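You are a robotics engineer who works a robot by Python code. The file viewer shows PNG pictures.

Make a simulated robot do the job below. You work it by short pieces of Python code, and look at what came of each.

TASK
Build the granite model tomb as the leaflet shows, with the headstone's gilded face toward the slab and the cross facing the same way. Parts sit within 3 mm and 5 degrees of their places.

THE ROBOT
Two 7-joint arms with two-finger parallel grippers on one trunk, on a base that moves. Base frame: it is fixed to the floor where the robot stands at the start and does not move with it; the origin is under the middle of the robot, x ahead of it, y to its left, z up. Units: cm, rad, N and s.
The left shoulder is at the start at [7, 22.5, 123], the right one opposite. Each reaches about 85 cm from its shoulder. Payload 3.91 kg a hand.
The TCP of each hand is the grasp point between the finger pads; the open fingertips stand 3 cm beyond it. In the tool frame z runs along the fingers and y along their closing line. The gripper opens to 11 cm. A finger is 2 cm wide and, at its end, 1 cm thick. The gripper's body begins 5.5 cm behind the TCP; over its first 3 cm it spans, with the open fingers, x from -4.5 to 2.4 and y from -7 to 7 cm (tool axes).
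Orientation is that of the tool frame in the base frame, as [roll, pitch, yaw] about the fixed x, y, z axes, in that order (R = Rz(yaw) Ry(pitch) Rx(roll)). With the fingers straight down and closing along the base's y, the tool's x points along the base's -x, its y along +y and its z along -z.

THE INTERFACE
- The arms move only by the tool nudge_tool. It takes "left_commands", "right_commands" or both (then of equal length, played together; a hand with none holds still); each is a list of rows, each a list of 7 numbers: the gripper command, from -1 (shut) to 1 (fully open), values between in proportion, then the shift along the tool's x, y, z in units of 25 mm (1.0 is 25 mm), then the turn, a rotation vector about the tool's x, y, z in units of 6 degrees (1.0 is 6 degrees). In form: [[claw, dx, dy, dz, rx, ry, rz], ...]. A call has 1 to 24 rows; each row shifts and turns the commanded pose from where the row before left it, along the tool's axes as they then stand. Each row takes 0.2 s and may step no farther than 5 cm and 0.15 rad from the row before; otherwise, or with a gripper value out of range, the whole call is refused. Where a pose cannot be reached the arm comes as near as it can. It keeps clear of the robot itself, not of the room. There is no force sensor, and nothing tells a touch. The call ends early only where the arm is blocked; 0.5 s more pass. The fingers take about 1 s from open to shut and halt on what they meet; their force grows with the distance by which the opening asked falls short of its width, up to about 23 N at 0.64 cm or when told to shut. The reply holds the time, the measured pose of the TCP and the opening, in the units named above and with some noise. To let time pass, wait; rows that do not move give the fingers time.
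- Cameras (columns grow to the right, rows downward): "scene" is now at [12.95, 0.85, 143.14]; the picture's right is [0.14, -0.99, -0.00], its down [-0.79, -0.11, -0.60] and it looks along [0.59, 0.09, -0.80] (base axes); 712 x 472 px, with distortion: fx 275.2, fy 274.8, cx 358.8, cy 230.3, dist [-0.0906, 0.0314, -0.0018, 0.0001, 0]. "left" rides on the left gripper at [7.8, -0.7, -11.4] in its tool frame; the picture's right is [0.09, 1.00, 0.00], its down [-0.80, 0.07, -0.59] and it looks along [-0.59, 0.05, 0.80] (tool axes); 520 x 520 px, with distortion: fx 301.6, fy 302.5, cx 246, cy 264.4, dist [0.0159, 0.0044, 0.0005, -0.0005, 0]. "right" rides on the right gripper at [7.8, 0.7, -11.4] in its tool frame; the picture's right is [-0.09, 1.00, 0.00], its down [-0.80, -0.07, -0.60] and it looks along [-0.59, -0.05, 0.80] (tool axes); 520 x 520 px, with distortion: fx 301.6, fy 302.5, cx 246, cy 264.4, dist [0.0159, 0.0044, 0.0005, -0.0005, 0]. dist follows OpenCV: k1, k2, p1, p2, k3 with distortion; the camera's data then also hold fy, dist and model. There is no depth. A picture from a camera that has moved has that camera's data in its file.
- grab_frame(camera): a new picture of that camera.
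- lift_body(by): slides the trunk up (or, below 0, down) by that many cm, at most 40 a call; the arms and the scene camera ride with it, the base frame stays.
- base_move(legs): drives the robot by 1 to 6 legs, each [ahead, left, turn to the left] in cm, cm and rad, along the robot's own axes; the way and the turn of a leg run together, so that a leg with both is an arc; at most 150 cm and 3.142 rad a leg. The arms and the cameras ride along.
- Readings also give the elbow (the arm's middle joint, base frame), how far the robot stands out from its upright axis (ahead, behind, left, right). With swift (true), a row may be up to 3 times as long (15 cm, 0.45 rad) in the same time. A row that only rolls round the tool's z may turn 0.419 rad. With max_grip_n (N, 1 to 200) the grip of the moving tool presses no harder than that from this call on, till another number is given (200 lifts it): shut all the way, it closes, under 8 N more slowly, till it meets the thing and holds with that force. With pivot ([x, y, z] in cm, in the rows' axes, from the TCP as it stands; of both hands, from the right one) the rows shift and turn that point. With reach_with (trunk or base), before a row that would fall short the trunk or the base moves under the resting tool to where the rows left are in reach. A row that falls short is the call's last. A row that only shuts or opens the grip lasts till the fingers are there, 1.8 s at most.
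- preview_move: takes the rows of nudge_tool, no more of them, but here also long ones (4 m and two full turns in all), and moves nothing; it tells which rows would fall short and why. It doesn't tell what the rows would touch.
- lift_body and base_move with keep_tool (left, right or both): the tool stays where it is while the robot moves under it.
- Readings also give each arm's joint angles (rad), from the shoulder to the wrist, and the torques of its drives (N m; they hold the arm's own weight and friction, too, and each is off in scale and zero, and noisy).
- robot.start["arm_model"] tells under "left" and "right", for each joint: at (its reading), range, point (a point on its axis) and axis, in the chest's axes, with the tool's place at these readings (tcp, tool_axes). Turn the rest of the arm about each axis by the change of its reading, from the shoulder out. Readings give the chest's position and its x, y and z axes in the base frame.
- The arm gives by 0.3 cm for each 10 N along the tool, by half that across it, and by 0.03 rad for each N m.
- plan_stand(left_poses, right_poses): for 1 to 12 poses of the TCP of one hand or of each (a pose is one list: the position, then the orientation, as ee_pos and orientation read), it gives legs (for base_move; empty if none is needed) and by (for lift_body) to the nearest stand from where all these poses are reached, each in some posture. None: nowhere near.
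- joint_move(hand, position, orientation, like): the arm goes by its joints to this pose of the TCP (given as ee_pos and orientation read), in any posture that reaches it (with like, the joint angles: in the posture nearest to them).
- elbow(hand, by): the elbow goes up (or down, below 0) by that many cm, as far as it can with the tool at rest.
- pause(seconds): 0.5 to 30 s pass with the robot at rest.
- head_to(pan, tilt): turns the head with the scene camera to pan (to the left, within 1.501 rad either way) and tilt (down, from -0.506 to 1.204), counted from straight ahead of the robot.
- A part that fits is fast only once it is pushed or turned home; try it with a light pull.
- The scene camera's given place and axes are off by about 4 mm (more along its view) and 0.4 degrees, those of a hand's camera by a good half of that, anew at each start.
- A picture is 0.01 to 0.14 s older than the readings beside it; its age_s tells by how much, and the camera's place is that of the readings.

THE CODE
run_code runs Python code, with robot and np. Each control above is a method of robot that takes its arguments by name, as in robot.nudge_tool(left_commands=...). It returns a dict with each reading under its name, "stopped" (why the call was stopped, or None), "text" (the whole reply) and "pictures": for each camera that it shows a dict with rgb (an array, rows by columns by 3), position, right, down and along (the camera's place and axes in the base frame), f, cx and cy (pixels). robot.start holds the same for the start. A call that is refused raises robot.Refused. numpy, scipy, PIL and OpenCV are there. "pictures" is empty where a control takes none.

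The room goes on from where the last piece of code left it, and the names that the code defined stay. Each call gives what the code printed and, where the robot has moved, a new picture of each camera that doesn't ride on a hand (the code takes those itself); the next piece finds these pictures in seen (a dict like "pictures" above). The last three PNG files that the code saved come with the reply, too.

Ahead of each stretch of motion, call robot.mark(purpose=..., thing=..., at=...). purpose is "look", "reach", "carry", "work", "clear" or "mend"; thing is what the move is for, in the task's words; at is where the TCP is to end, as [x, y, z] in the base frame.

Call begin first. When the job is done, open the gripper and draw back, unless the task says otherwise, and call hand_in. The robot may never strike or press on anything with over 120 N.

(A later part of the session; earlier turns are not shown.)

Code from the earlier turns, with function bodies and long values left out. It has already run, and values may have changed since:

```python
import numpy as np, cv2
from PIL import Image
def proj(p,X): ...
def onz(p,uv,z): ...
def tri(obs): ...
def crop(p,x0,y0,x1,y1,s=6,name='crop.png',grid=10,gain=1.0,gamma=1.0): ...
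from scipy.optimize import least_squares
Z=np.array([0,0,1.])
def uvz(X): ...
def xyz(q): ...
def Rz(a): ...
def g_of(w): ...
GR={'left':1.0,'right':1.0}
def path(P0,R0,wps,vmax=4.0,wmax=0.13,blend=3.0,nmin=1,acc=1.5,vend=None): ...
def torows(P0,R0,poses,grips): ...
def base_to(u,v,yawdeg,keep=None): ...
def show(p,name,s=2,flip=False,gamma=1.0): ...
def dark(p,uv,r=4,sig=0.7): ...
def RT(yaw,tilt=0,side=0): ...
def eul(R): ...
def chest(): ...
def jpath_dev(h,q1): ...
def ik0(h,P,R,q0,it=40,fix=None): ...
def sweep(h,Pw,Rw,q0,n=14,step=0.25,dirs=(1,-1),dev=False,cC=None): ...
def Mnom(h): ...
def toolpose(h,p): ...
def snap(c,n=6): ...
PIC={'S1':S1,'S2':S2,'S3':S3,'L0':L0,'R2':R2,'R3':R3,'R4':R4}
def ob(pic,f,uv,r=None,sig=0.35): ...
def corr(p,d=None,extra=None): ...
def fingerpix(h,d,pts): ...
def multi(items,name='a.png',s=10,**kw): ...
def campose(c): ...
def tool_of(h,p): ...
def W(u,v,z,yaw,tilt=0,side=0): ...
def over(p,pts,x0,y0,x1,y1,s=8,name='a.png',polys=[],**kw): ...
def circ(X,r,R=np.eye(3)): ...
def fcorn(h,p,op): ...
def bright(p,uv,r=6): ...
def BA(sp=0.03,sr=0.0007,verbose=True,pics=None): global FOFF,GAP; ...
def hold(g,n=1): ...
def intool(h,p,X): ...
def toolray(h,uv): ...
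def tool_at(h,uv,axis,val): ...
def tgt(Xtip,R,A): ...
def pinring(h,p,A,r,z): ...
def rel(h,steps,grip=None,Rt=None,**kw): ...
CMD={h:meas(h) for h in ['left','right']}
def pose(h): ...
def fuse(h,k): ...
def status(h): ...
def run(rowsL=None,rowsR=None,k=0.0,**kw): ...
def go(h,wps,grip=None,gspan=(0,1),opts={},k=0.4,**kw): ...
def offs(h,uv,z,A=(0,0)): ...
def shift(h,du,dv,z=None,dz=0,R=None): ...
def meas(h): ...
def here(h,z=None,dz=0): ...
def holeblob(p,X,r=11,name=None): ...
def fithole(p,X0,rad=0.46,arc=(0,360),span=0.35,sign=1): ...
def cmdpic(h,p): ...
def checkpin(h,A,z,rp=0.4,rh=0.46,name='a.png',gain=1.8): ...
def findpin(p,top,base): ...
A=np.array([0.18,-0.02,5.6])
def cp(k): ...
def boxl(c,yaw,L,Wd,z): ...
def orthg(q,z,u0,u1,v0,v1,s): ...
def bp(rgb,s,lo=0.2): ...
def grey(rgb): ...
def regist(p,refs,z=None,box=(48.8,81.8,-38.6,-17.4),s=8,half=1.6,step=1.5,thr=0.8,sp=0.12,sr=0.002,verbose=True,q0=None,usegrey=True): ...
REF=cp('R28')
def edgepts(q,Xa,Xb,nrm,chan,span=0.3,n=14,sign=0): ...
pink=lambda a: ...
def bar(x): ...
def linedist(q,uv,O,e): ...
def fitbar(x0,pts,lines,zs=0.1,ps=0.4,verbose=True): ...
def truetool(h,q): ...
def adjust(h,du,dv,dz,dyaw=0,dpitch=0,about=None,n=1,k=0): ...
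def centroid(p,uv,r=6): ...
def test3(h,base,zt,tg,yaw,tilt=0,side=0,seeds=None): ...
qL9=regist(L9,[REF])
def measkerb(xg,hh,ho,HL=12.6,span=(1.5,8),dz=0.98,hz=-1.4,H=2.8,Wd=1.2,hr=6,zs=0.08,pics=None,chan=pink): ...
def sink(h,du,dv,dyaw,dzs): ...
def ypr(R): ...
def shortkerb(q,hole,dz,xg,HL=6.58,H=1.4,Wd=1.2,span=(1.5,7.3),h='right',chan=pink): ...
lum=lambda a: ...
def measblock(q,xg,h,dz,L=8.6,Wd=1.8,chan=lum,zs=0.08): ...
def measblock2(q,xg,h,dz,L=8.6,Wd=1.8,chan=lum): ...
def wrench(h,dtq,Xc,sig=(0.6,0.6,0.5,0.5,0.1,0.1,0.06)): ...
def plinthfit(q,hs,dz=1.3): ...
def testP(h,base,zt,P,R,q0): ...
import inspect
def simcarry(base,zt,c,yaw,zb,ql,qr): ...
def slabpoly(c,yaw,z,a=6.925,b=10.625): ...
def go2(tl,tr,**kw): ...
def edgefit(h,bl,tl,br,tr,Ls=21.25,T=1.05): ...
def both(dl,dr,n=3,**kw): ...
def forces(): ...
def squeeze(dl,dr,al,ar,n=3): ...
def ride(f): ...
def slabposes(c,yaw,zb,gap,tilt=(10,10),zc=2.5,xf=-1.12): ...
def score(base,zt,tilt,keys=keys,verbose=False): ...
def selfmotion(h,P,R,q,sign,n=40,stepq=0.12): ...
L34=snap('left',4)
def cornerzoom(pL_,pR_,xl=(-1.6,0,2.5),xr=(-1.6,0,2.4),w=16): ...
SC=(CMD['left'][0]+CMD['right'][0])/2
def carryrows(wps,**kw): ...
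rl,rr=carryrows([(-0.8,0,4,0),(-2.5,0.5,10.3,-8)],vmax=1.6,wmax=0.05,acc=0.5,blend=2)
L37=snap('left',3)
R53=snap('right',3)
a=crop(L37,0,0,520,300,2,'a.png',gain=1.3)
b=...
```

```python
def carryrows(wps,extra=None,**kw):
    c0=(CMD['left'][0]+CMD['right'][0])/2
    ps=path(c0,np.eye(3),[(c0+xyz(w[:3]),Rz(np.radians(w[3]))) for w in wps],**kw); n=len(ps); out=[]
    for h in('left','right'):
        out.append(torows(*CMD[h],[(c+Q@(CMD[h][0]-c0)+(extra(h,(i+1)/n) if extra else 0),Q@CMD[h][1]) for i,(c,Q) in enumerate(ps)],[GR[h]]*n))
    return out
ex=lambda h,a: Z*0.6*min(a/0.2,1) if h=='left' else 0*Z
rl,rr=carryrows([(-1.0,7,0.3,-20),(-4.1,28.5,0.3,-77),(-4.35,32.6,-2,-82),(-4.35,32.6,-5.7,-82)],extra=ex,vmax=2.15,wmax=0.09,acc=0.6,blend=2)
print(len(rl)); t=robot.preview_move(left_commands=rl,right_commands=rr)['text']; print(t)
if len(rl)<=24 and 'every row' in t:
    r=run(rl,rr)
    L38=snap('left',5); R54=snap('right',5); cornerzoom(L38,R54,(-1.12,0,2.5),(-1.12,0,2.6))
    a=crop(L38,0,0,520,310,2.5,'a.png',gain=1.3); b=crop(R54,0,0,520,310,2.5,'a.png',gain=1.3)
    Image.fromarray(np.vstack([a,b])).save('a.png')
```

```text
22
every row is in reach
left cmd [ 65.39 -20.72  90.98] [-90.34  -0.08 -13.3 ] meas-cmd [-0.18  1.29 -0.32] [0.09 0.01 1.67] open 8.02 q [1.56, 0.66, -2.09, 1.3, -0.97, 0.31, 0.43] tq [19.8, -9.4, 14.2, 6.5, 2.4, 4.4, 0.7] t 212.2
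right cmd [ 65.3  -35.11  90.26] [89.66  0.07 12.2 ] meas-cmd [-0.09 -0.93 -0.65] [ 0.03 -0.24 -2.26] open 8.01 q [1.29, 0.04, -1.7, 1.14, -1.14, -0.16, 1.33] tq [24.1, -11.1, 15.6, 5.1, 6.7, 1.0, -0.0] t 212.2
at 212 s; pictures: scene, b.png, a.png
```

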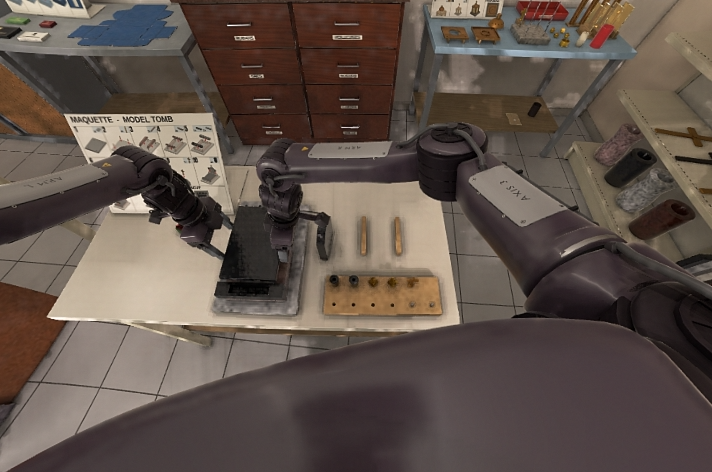

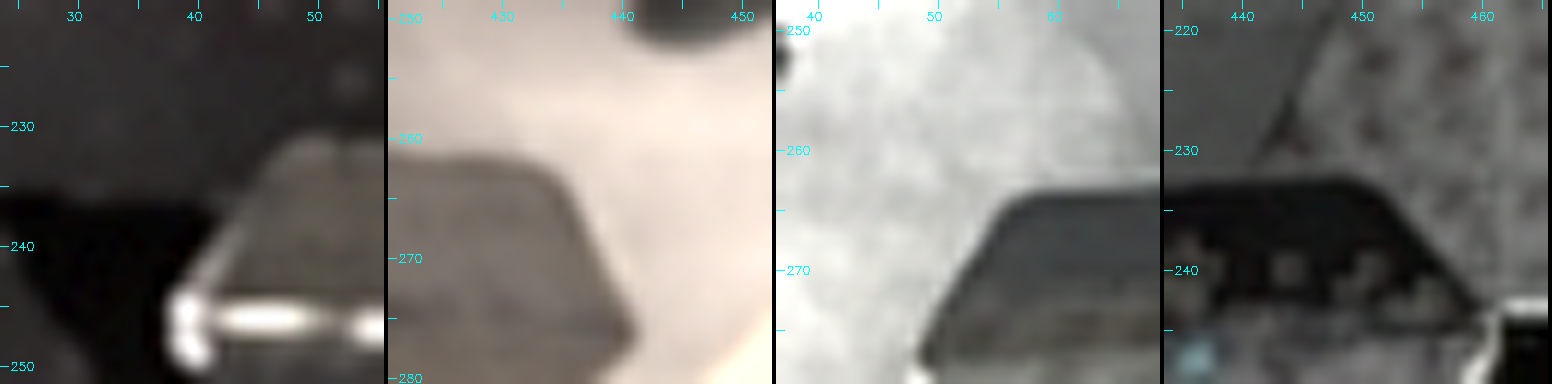

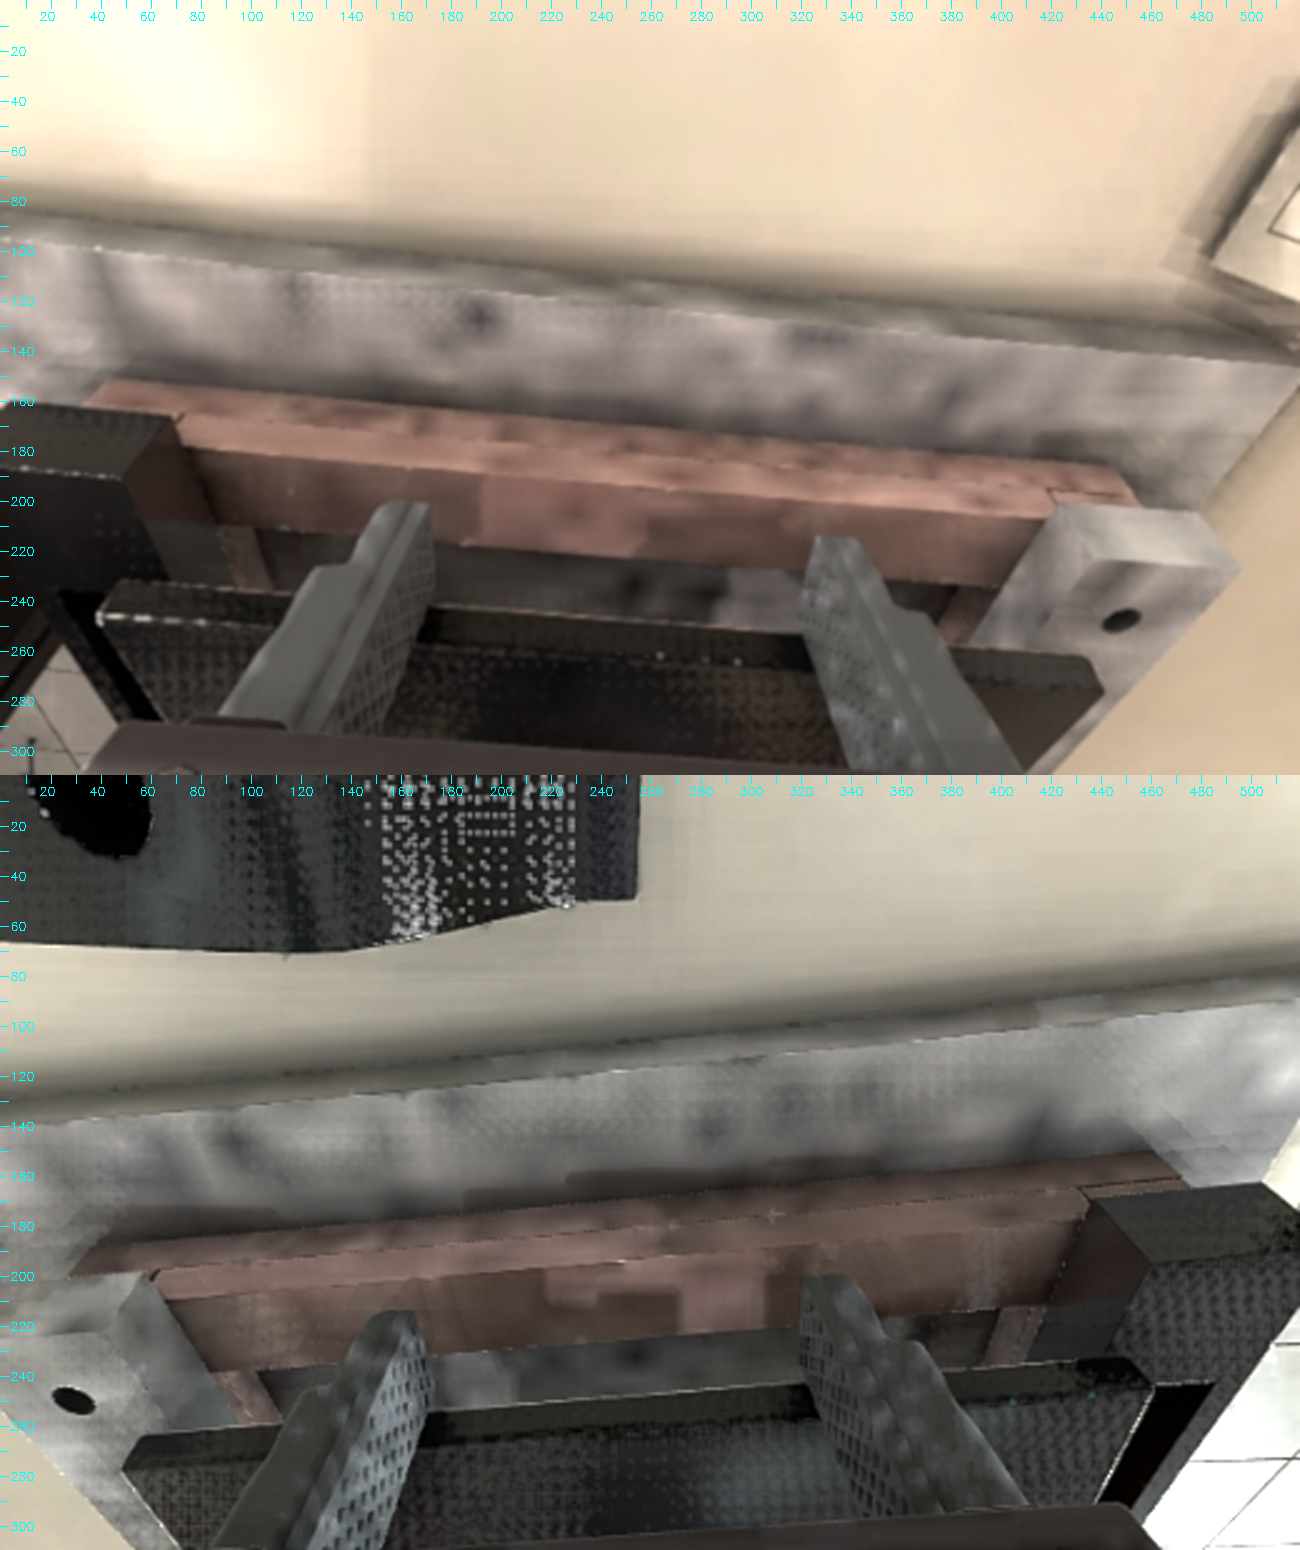

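```python
PIC['L38']=L38; PIC['R54']=R54
EDGE={'left':np.array([-1.1,0.04,2.47]),'right':np.array([-1.13,0.05,2.3])}
TC=np.array([65.33,-28.04]); TY=-0.35
def tb(a,b,z): # tomb coordinates -> base
    y=np.radians(TY); return xyz([TC[0]+a*np.cos(y)-b*np.sin(y),TC[1]+a*np.sin(y)+b*np.cos(y),z])
def totomb(X):
    q=uvz(X); y=np.radians(TY); d=q[:2]-TC; return np.array([d[0]*np.cos(y)+d[1]*np.sin(y),-d[0]*np.sin(y)+d[1]*np.cos(y),q[2]])
def rect(a0,a1,b0,b1,z): return np.array([tb(a0,b0,z),tb(a1,b0,z),tb(a1,b1,z),tb(a0,b1,z)])
FRAME=[rect(-10.85,10.85,5.4,7.78,84.28),rect(-10.85,10.85,-7.78,-5.4,84.28),rect(10.85,14.45,-8.5,8.5,86.48),rect(-14.45,-10.85,-8.5,8.5,86.48),rect(10.85,14.45,-8.5,8.5,84.28),rect(-14.45,-10.85,-8.5,8.5,84.28)]+[circ(tb(12.65,s_*6.59,86.48),0.44) for s_ in(1,-1)]
def overq(q,x0,y0,x1,y1,s,polys,name='a.png',**kw):
    a=crop(q,x0,y0,x1,y1,s,name,**kw)
    for pl_ in polys:
        uv=proj(q,np.array(pl_)); cv2.polylines(a,[np.round((uv-[x0-.5,y0-.5])*s).astype(np.int32)],True,(0,255,0),1,cv2.LINE_AA)
    Image.fromarray(a).save(name); return a
qa=regist(L38,[REF,qL9],box=(48.8,81.8,-21.5,-16.5),half=0.9,step=0.8); qb=regist(R54,[REF,qL9],box=(48.8,81.8,-39.5,-34.5),half=0.9,step=0.8)
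for h,q in(('left',qa),('right',qb)):
    P,R=truetool(h,q); print(h,totomb(P+R@EDGE[h]).round(2),ypr(R),'by readings',totomb(meas(h)[0]+meas(h)[1]@EDGE[h]).round(2))
a=overq(qa,0,140,520,290,3,FRAME,gain=1.3); b=overq(qb,0,140,520,290,3,FRAME,gain=1.3); Image.fromarray(np.vstack([a,b])).save('a.png')
```

```text
left n 39 med px 0.7 moved [-0.    0.14 -0.09] [ 0.03  0.1  -0.08]
right n 58 med px 0.82 moved [ 0.02  0.01 -0.08] [-0.02  0.03 -0.19]
left [-0.1   7.15 88.38] [-90.15  -0.02 -11.54] by readings [-0.13  7.03 88.46]
right [-0.09 -6.55 87.5 ] [89.84 -0.09  9.92] by readings [-0.13 -6.5  87.54]
at 212 s; pictures: a.png
```

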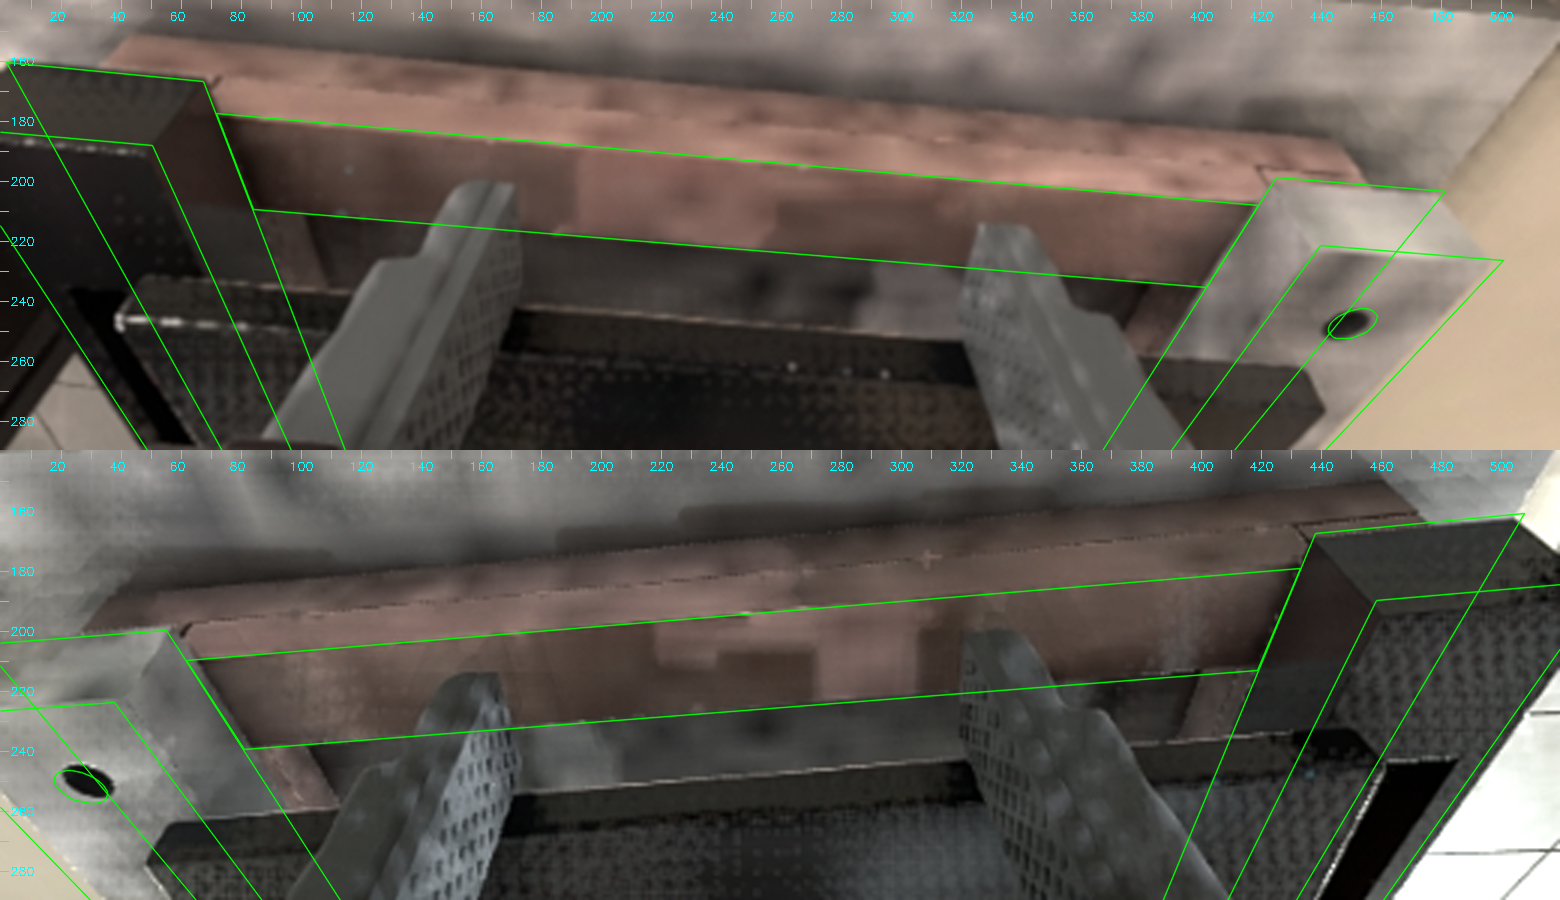

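```python
ex=lambda h,a: -Z*0.88*min(a/0.5,1) if h=='left' else 0*Z
rl,rr=carryrows([(0.04,-0.3,-0.5,-0.2),(0.04,-0.3,-1.85,-0.2)],extra=ex,vmax=0.5,acc=0.25,blend=0.2)
print(len(rl)); r=run(rl,rr)
def slablook():
    global La,Ra,qa,qb
    La=snap('left',5); Ra=snap('right',5)
    qa=regist(La,[REF,qL9],box=(48.8,81.8,-21.5,-16.5),half=0.9,step=0.8); qb=regist(Ra,[REF,qL9],box=(48.8,81.8,-39.5,-34.5),half=0.9,step=0.8)
    for h,q in(('left',qa),('right',qb)):
        P,R=truetool(h,q); print(h,totomb(P+R@EDGE[h]).round(2),ypr(R),'by readings',totomb(meas(h)[0]+meas(h)[1]@EDGE[h]).round(2))
    a=overq(qa,0,160,520,300,3,FRAME,gain=1.3); b=overq(qb,0,160,520,300,3,FRAME,gain=1.3); Image.fromarray(np.vstack([a,b])).save('a.png')
    cornerzoom(La,Ra,(-1.12,0,2.5),(-1.12,0,2.6))
slablook()
```

```text
5
left cmd [ 65.46 -21.02  88.25] [-90.54  -0.12 -13.3 ] meas-cmd [-0.27  1.24 -0.49] [0.07 0.07 1.78] open 8.02 q [1.5, 0.62, -2.1, 1.24, -0.92, 0.3, 0.41] tq [19.4, -8.8, 14.8, 6.6, 2.5, 4.9, 0.5] t 213.6
right cmd [ 65.32 -35.41  88.41] [89.46  0.11 12.2 ] meas-cmd [-0.11 -0.96 -0.6 ] [-0.05 -0.11 -2.54] open 8.01 q [1.26, 0.04, -1.72, 1.11, -1.11, -0.17, 1.31] tq [23.5, -11.7, 15.1, 5.6, 6.8, 1.0, 0.3] t 213.6
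left n 36 med px 0.79 moved [ 0.25  0.16 -0.1 ] [ 0.03 -0.04  0.12]
right n 49 med px 0.69 moved [-0.01 -0.06 -0.01] [ 0.    0.03 -0.06]
left [-0.01  6.85 85.53] [-90.55  -0.1  -11.42] by readings [-0.15  6.69 85.56]
right [-0.08 -6.88 85.76] [89.47 -0.01  9.64] by readings [-0.12 -6.84 85.73]
at 214 s; pictures: scene, a.png, b.png
```

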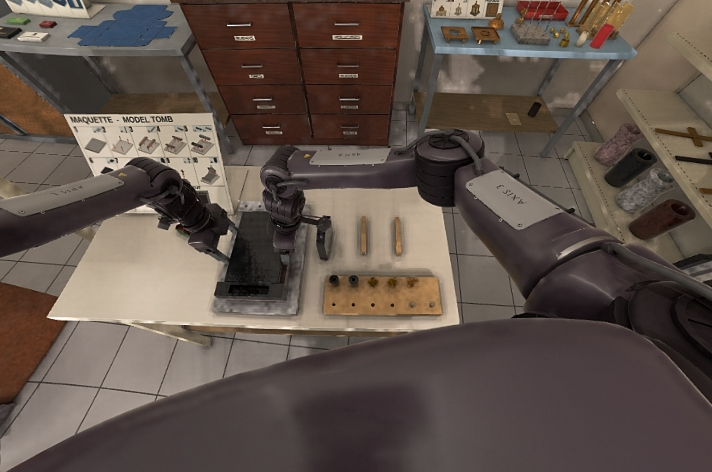

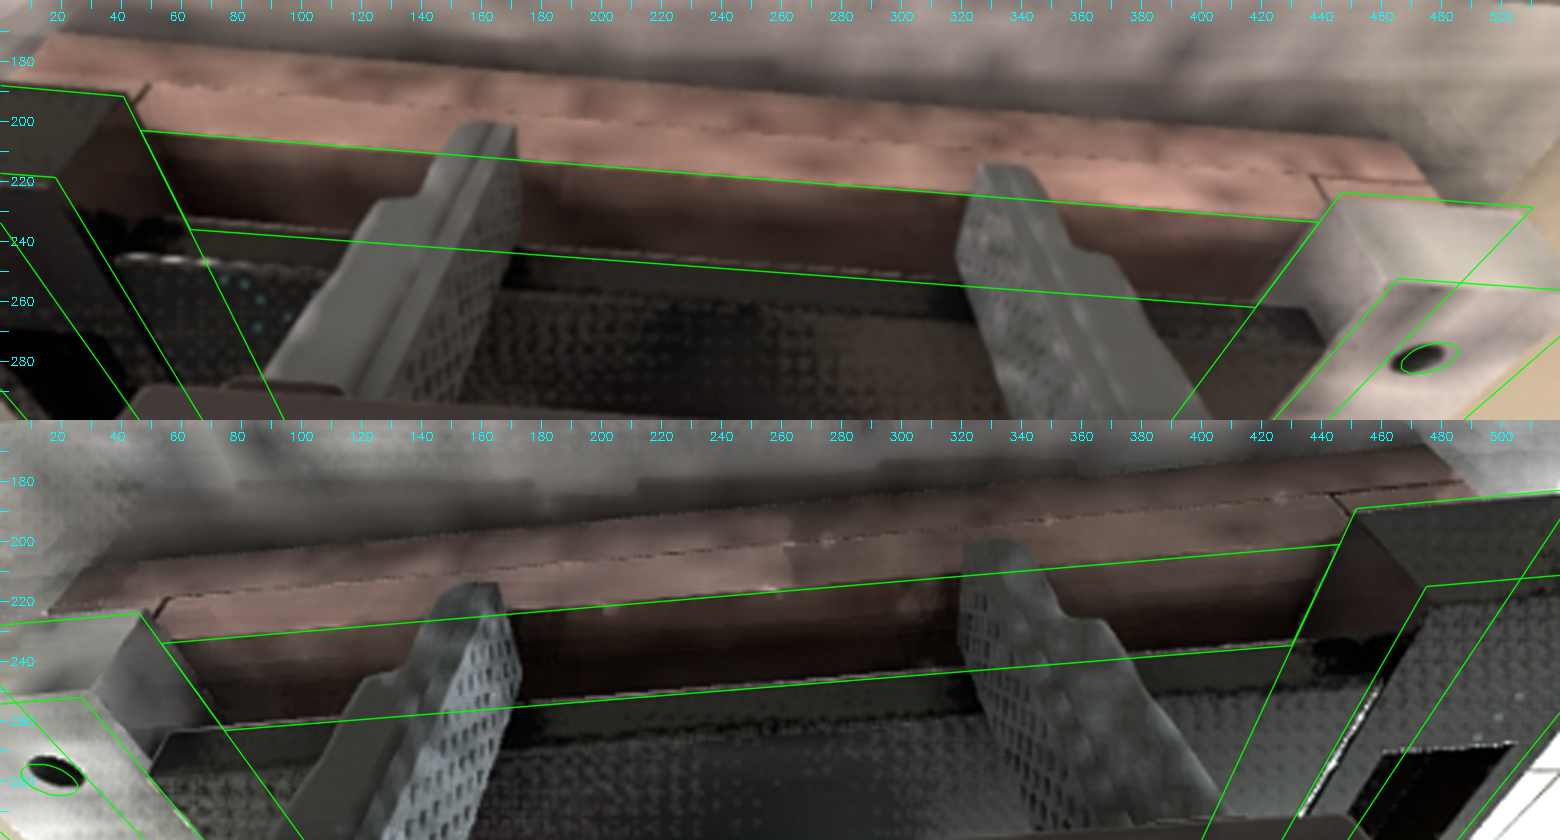

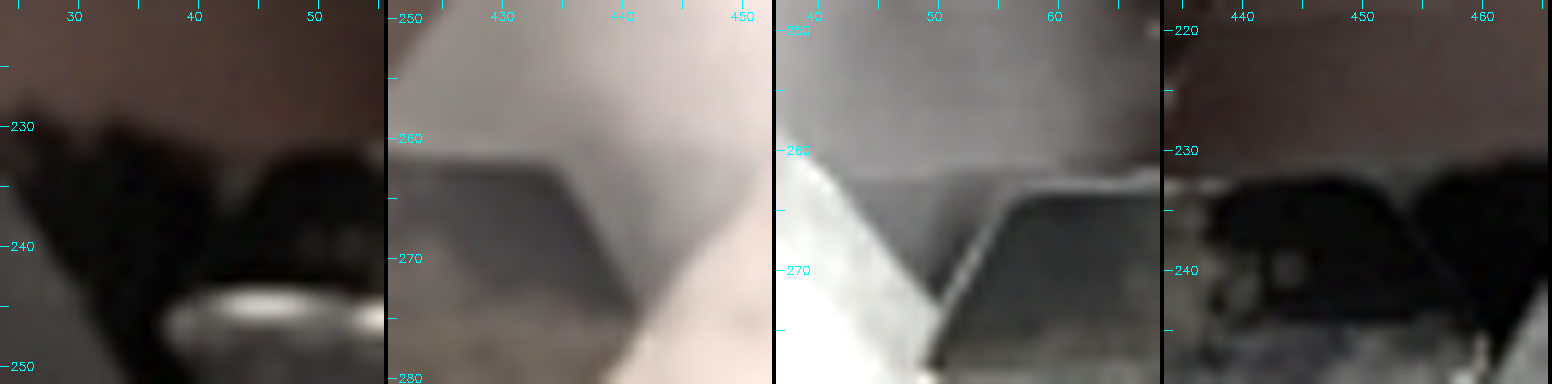

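```python
st=[(0,-0.3),(0,-0.55),(0.2,-0.68),(0.4,-0.78),(0.55,-0.85),(0.68,-0.9),(0.8,-0.93),(0.92,-0.95),(1.04,-0.95),(1.2,-0.95),(1.45,-0.95)]
rows={}
for h,s_ in(('left',1),('right',-1)):
    P,R=CMD[h]; rows[h]=torows(P,R,[(P+xyz([0,s_*o,z_-(0.1 if h=='right' else 0)]),R) for o,z_ in st],[GR[h]]*len(st))
r=run(rows['left'],rows['right']); slablook()
SL=[rect(-10.62,10.62,-6.88,6.88,84.28),rect(-10.62,10.62,-6.88,6.88,85.33)]
a=overq(qa,0,160,520,300,3,SL,gain=1.6); b=overq(qb,0,160,520,300,3,SL,gain=1.6); Image.fromarray(np.vstack([a,b])).save('a.png')
```

```text
left cmd [ 65.46 -19.57  87.3 ] [-90.54  -0.12 -13.3 ] meas-cmd [0.03 0.08 0.05] [ 0.08  0.1  -0.11] open 8.0 q [1.48, 0.62, -2.09, 1.19, -0.91, 0.34, 0.38] tq [19.4, 0.3, 7.1, -0.0, 0.2, 0.5, 0.3] t 216.9
right cmd [ 65.32 -36.86  87.36] [89.46  0.11 12.2 ] meas-cmd [ 0.01  0.15 -0.12] [-0.12  0.09 -0.12] open 7.97 q [1.24, 0.08, -1.72, 1.15, -1.06, -0.18, 1.29] tq [19.1, -1.4, 7.1, 2.8, 0.5, 0.1, -0.0] t 216.9
left n 28 med px 0.68 moved [-0.01  0.12 -0.16] [ 0.03  0.03 -0.13]
right n 29 med px 0.99 moved [ 0.02 -0.09 -0.02] [ 0.02 -0.    0.04]
left [ 0.12  7.06 85.09] [-90.3   -0.08 -13.44] by readings [ 0.14  6.9  85.19]
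right [ 0.05 -7.19 85.25] [89.23  0.16 12.06] by readings [ 0.01 -7.09 85.22]
at 217 s; pictures: scene, b.png, a.png
```

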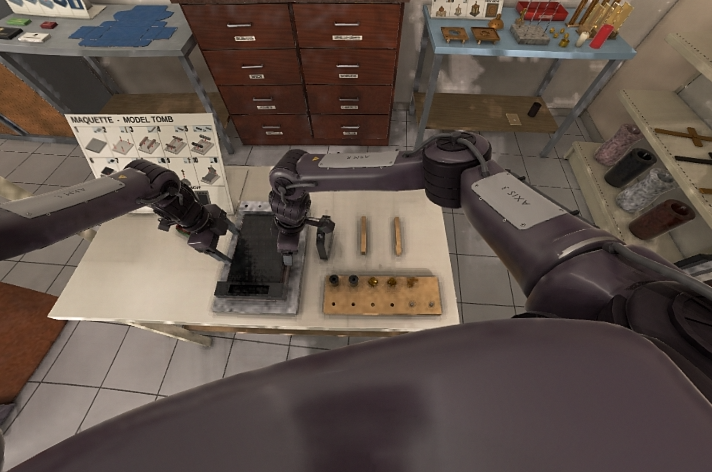

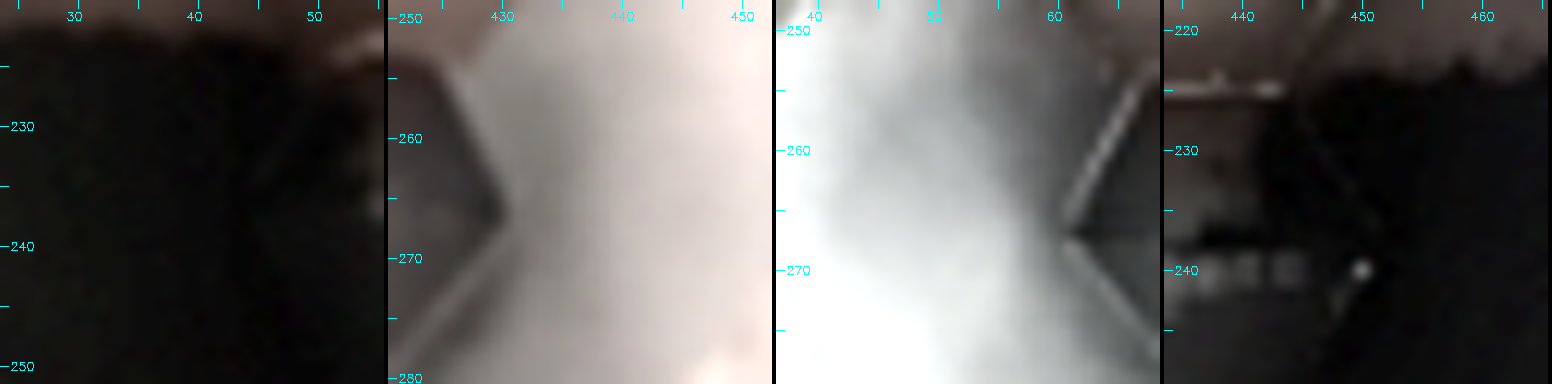

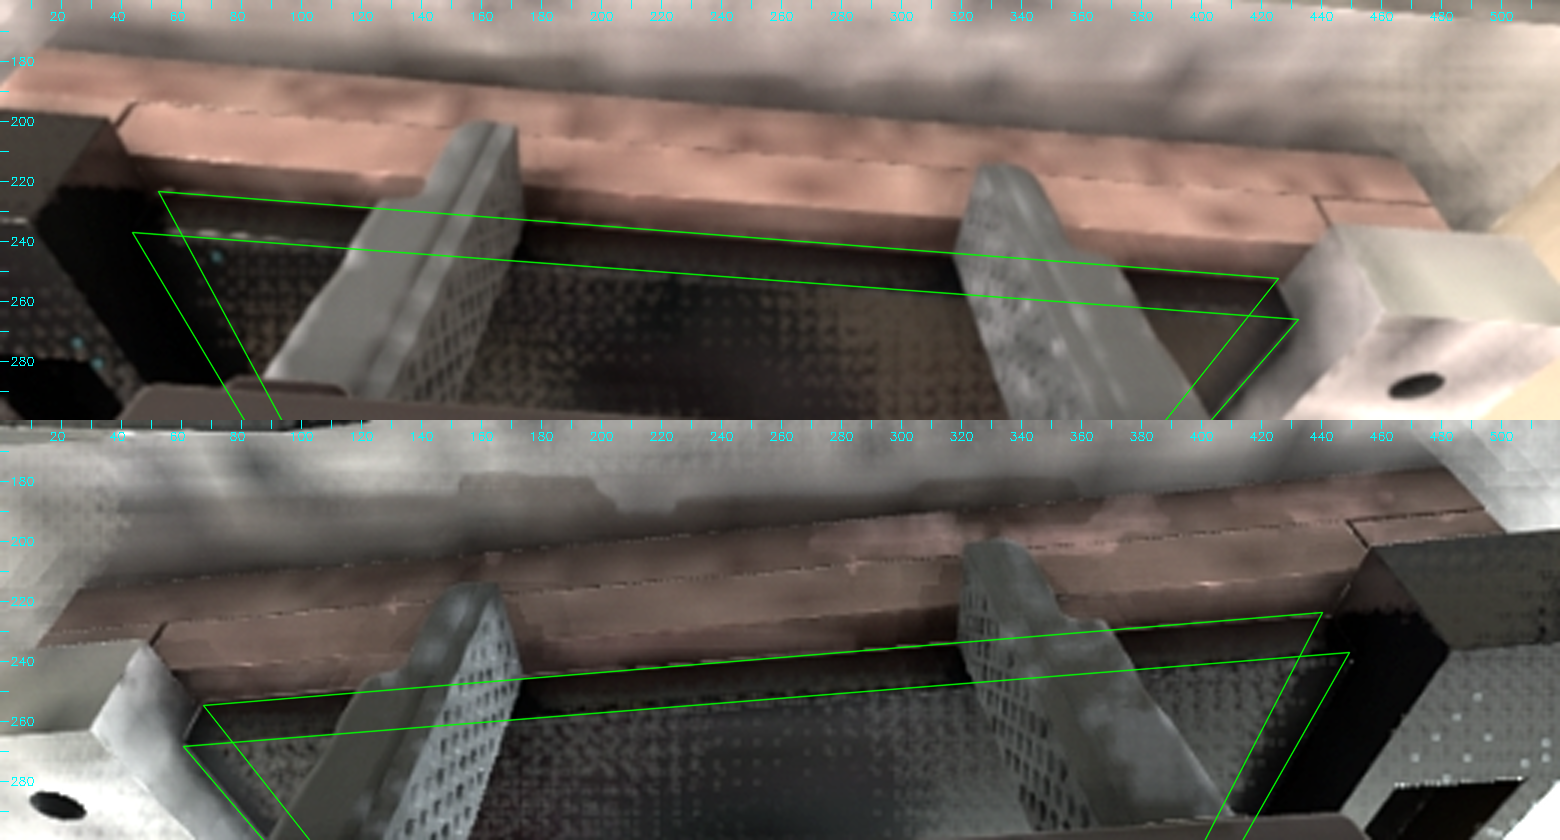

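```python
PIC['L39']=La; PIC['R55']=Ra; PIC['L34']=L34
for k_ in ['R18','R20','R23','R25','R13','R15','R8','R5']:
    p=cp(k_); print(k_,uvz(p['position']).round(1),[proj(p,xyz(x))[0].round().tolist() for x in[(50.86,-68.36,82),(56.4,-68.4,84),(56.4,-63.4,83),(56.4,-58.4,83)]])
show(PIC['R23'],'a.png'); show(PIC['R18'],'b.png')
```

```text
R18 [ 50.  -66.3 100.5] [[218.0, -21.0], [77.0, -15.0], [127.0, 118.0], [153.0, 205.0]]
R20 [ 52.3 -29.4 101. ] [[638.0, 8036.0], [973.0, 4174.0], [4433.0, 22070.0], [91696.0, 452279.0]]
R23 [ 50.1 -71.4 100.4] [[236.0, 110.0], [126.0, 127.0], [157.0, 209.0], [175.0, 271.0]]
R25 [ 52.  -42.3 100.6] [[12349192.0, 324340846.0], [243206.0, 1102701.0], [-322598.0, -1388658.0], [-1365.0, -6060.0]]
Traceback (most recent call last):
  File "code135", line 3, in <module>
    p=cp(k_); print(k_,uvz(p['position']).round(1),[proj(p,xyz(x))[0].round().tolist() for x in[(50.86,-68.36,82),(56.4,-68.4,84),(56.4,-63.4,83),(56.4,-58.4,83)]])
  File "code57", line 12, in cp
    def cp(k): return corr(PIC[k],None,PEX[k])
                                       ~~~^^^
KeyError: 'R13'
at 217 s; pictures: none, as the robot has not moved
```

```python
show(PIC['R23'],'a.png',s=2.5); multi([(PIC['R23'],236,108,25,25),(PIC['R23'],105,135,55,45)],'b.png',s=10,gain=1.5); show(PIC['R18'],'c.png',s=2.5)
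```

```text
at 217 s; pictures: a.png, b.png, c.png
```

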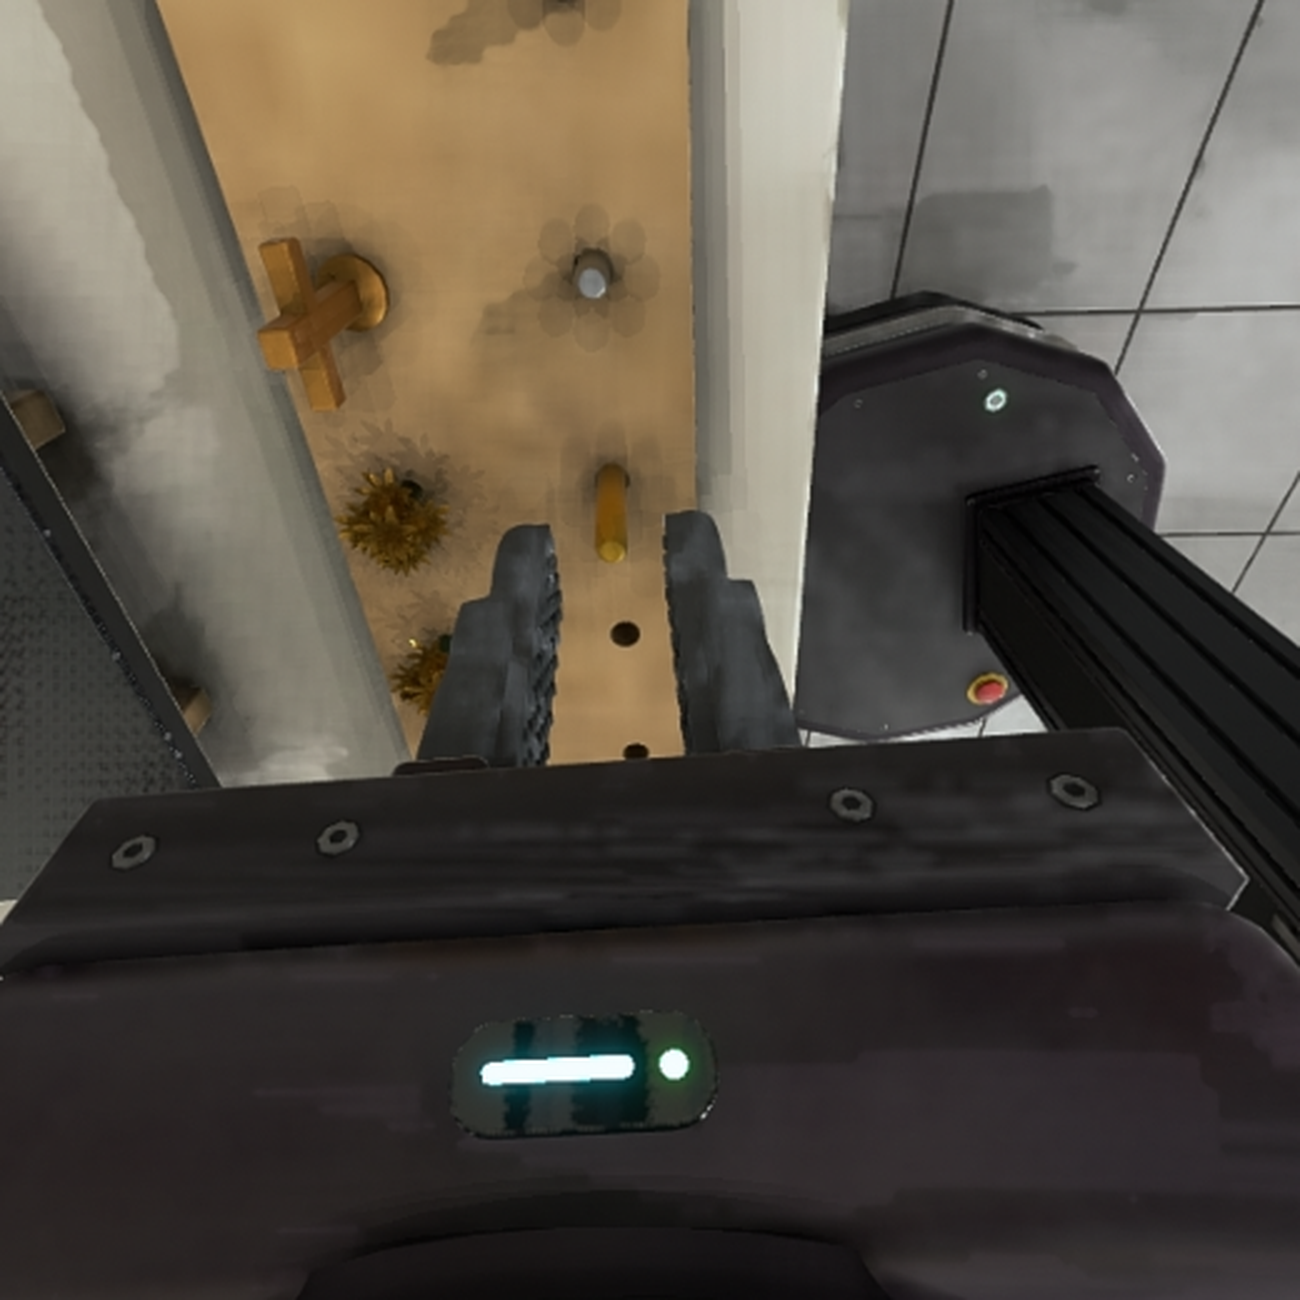

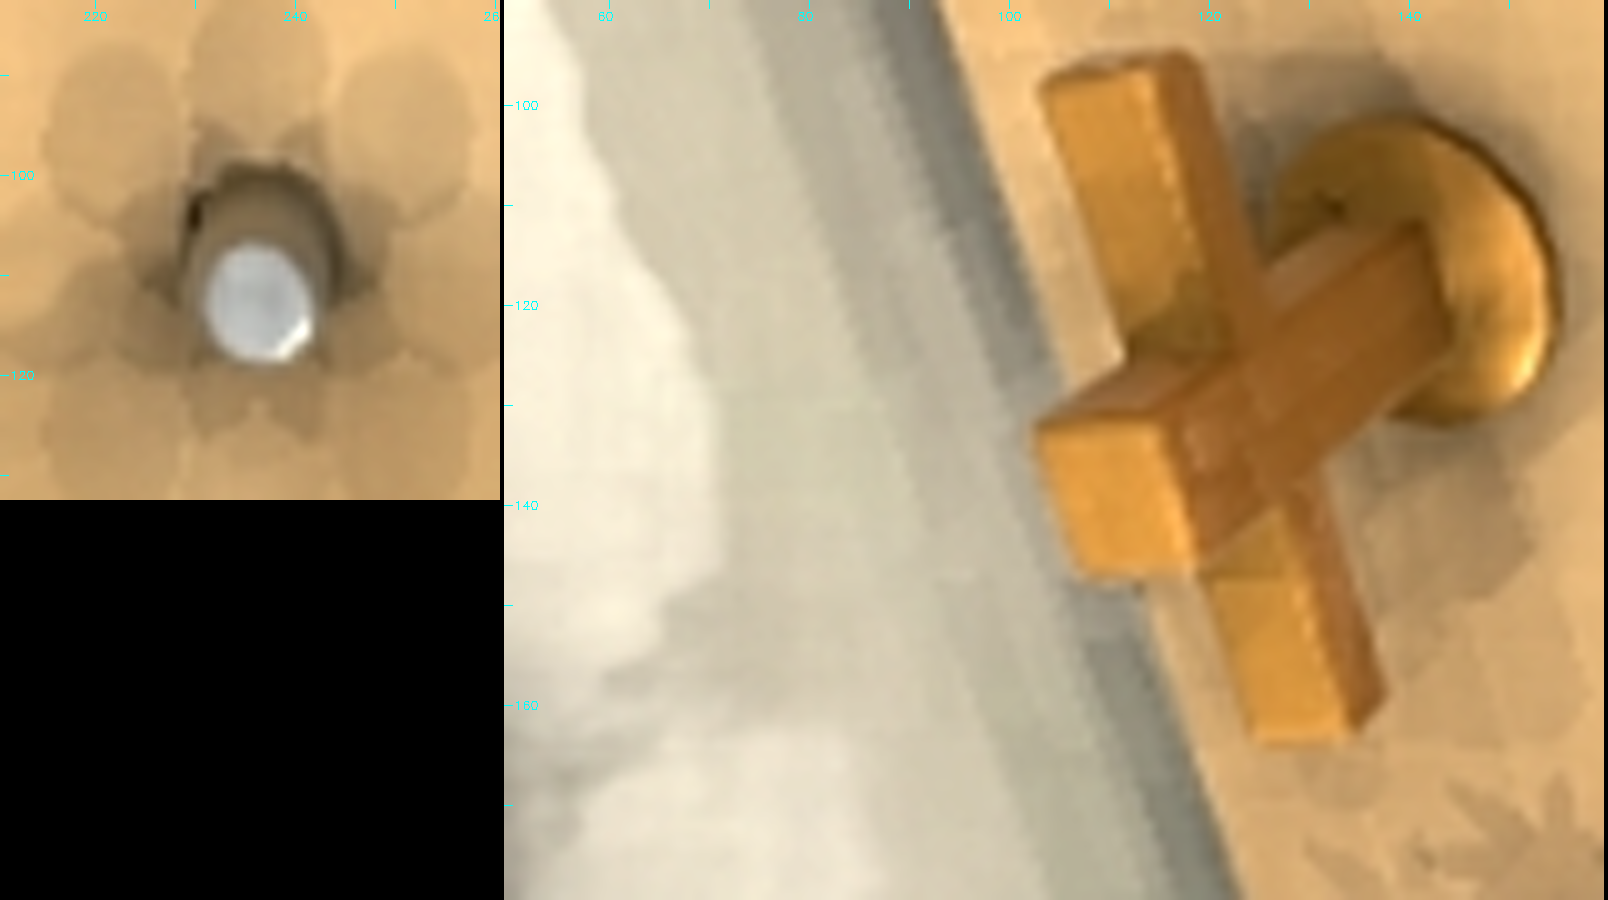

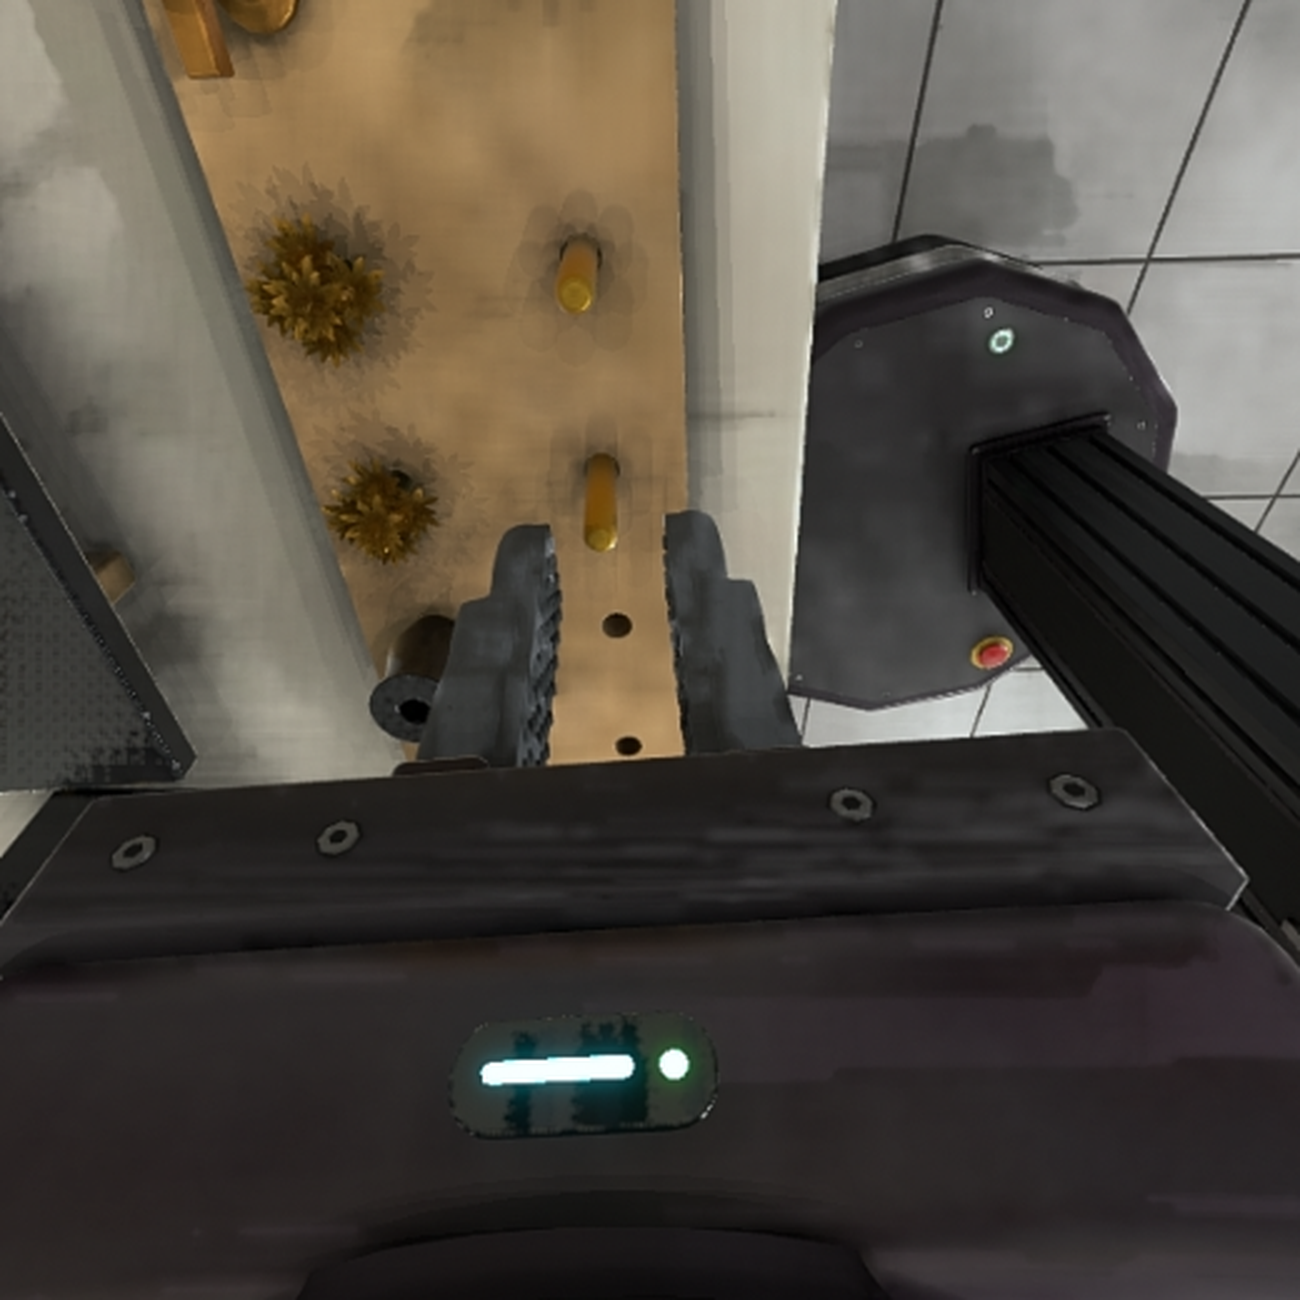

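```python
JOBR=[(50.85,-73.4,84.6,90,0),(66,-48,97,90,0),(77.95,-25.6,93,90,0),(77.95,-25.6,89.7,90,0),(68.6,-45.3,96,0,0),(68.6,-45.3,90,0,0),(77.9,-28.1,100,90,0),(56.4,-68.4,87,90,25),(77.9,-28.1,107,90,25),(77.9,-34.7,91,90,20)]
JOBL=[(56.45,-48.44,86,-45,20),(78,-21.5,91,-90,20),(78,-21.5,97,-90,20),(56.4,-58.4,86,-30,20),(70.5,-3.7,85,-114,0),(52.7,-28,88,-90,0)]
def sc_(h,jobs,base,zt,verbose=False):
    out=[]
    for j in jobs:
        y=j[3]-base[2]; q7=(np.radians(180-y)-0.4) if h=='right' else (np.radians(y)+2.6)
        q,e,m,el=testP(h,base,zt,*W(*j),[1.4,0.3,-1.9,1.2,-1.1,0.1,np.clip(q7,-2.8,2.8)]); out.append(round(float(m-0.2*e),2))
        if verbose: print(h,j,q.round(2),round(e,1),round(m,2))
    return out
for b,zt in[((19.3,-27,10),136),((19.3,-27,10),139),((19.3,-32,12),137),((19.3,-36,16),137),((19.3,-40,20),137),((19.3,-30,5),137),((19.3,-35,8),136)]:
    print(b,zt,sc_('right',JOBR,b,zt),sc_('left',JOBL,b,zt))
```

```text
(19.3, -27, 10) 136 [0.74, 0.29, 0.32, 0.34, 0.28, 0.35, 0.31, 0.81, 0.46, 0.55] [0.05, 0.21, 0.33, -4.02, 0.4, 0.3]
(19.3, -27, 10) 139 [0.76, 0.34, 0.34, 0.37, 0.31, 0.39, 0.32, 0.81, 0.49, 0.59] [0.03, 0.13, 0.27, -4.48, 0.43, 0.3]
(19.3, -32, 12) 137 [0.73, 0.31, 0.31, 0.3, 0.28, 0.34, 0.3, 0.8, 0.48, 0.57] [0.18, 0.24, 0.35, -3.6, 0.41, 0.33]
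(19.3, -36, 16) 137 [0.64, 0.31, 0.32, 0.27, 0.27, 0.33, 0.3, 0.78, 0.49, 0.59] [0.24, 0.03, 0.27, -1.93, 0.42, 0.34]
(19.3, -40, 20) 137 [0.57, 0.31, 0.32, 0.24, 0.2, 0.32, 0.3, 0.7, 0.49, 0.6] [0.29, -2.75, 0.1, -0.32, 0.19, 0.35]
(19.3, -30, 5) 137 [0.79, 0.32, 0.16, 0.05, 0.29, 0.33, 0.29, 0.79, 0.48, 0.54] [0.22, 0.48, 0.45, -3.18, 0.44, 0.34]
(19.3, -35, 8) 136 [0.68, 0.32, 0.08, -1.16, 0.27, 0.31, 0.28, 0.84, 0.48, 0.54] [0.33, 0.48, 0.44, -0.27, 0.43, 0.35]
at 217 s; pictures: none, as the robot has not moved
```

```python
JOBL2=[(56.45,-48.44,86,-90,20),(56.4,-58.4,86,-90,20),(56.4,-58.4,86,-70,20),(56.4,-58.4,86,-110,20),(56.4,-58.4,86,-90,25),(56.45,-48.44,86,-90,25),(78,-21.5,91,-90,25)]
for b,zt in[((19.3,-32,12),137),((19.3,-32,11),135),((19.3,-34,13),136),((19.3,-30,9),136)]:
    print(b,zt,sc_('right',JOBR,b,zt),sc_('left',JOBL2,b,zt))
sc_('right',JOBR,(19.3,-32,11),135,True)
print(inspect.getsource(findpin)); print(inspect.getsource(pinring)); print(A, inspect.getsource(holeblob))
```

```text
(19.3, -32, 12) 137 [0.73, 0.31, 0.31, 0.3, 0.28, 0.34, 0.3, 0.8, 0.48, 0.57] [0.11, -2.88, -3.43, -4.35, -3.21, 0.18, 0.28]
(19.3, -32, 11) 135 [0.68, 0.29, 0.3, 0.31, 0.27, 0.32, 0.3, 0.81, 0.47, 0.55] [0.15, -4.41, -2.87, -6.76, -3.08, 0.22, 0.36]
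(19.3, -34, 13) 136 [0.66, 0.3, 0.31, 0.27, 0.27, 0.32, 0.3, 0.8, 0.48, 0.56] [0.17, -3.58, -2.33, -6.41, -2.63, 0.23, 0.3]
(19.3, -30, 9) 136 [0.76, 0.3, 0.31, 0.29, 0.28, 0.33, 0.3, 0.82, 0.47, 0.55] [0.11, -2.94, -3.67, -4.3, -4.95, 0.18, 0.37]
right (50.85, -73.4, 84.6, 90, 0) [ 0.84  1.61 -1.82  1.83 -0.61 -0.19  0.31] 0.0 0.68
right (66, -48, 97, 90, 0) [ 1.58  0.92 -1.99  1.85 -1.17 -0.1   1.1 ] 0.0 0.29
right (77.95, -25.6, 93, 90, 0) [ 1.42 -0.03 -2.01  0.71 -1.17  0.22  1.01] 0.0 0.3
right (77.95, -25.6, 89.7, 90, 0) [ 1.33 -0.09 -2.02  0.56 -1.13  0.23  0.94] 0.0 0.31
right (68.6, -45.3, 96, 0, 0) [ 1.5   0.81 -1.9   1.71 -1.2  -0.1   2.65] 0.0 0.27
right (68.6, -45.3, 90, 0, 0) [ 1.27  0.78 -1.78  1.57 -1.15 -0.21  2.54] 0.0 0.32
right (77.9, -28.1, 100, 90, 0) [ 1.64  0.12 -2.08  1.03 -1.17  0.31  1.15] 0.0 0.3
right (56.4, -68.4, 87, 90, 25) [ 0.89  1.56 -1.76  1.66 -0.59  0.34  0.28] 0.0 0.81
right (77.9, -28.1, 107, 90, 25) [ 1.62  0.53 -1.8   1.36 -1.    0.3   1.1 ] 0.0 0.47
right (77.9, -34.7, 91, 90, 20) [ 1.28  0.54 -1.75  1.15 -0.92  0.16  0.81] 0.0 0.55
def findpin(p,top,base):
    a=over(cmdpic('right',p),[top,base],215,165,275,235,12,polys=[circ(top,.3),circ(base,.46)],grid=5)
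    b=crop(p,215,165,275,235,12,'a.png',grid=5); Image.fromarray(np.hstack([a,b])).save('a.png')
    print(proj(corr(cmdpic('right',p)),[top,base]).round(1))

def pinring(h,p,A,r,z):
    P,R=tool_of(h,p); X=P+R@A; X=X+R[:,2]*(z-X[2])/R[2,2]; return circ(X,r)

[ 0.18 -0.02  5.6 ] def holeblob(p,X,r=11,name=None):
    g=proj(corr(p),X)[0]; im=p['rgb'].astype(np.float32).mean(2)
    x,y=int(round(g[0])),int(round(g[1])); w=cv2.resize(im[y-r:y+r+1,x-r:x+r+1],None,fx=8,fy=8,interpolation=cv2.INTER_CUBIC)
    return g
at 217 s; pictures: none, as the robot has not moved
```

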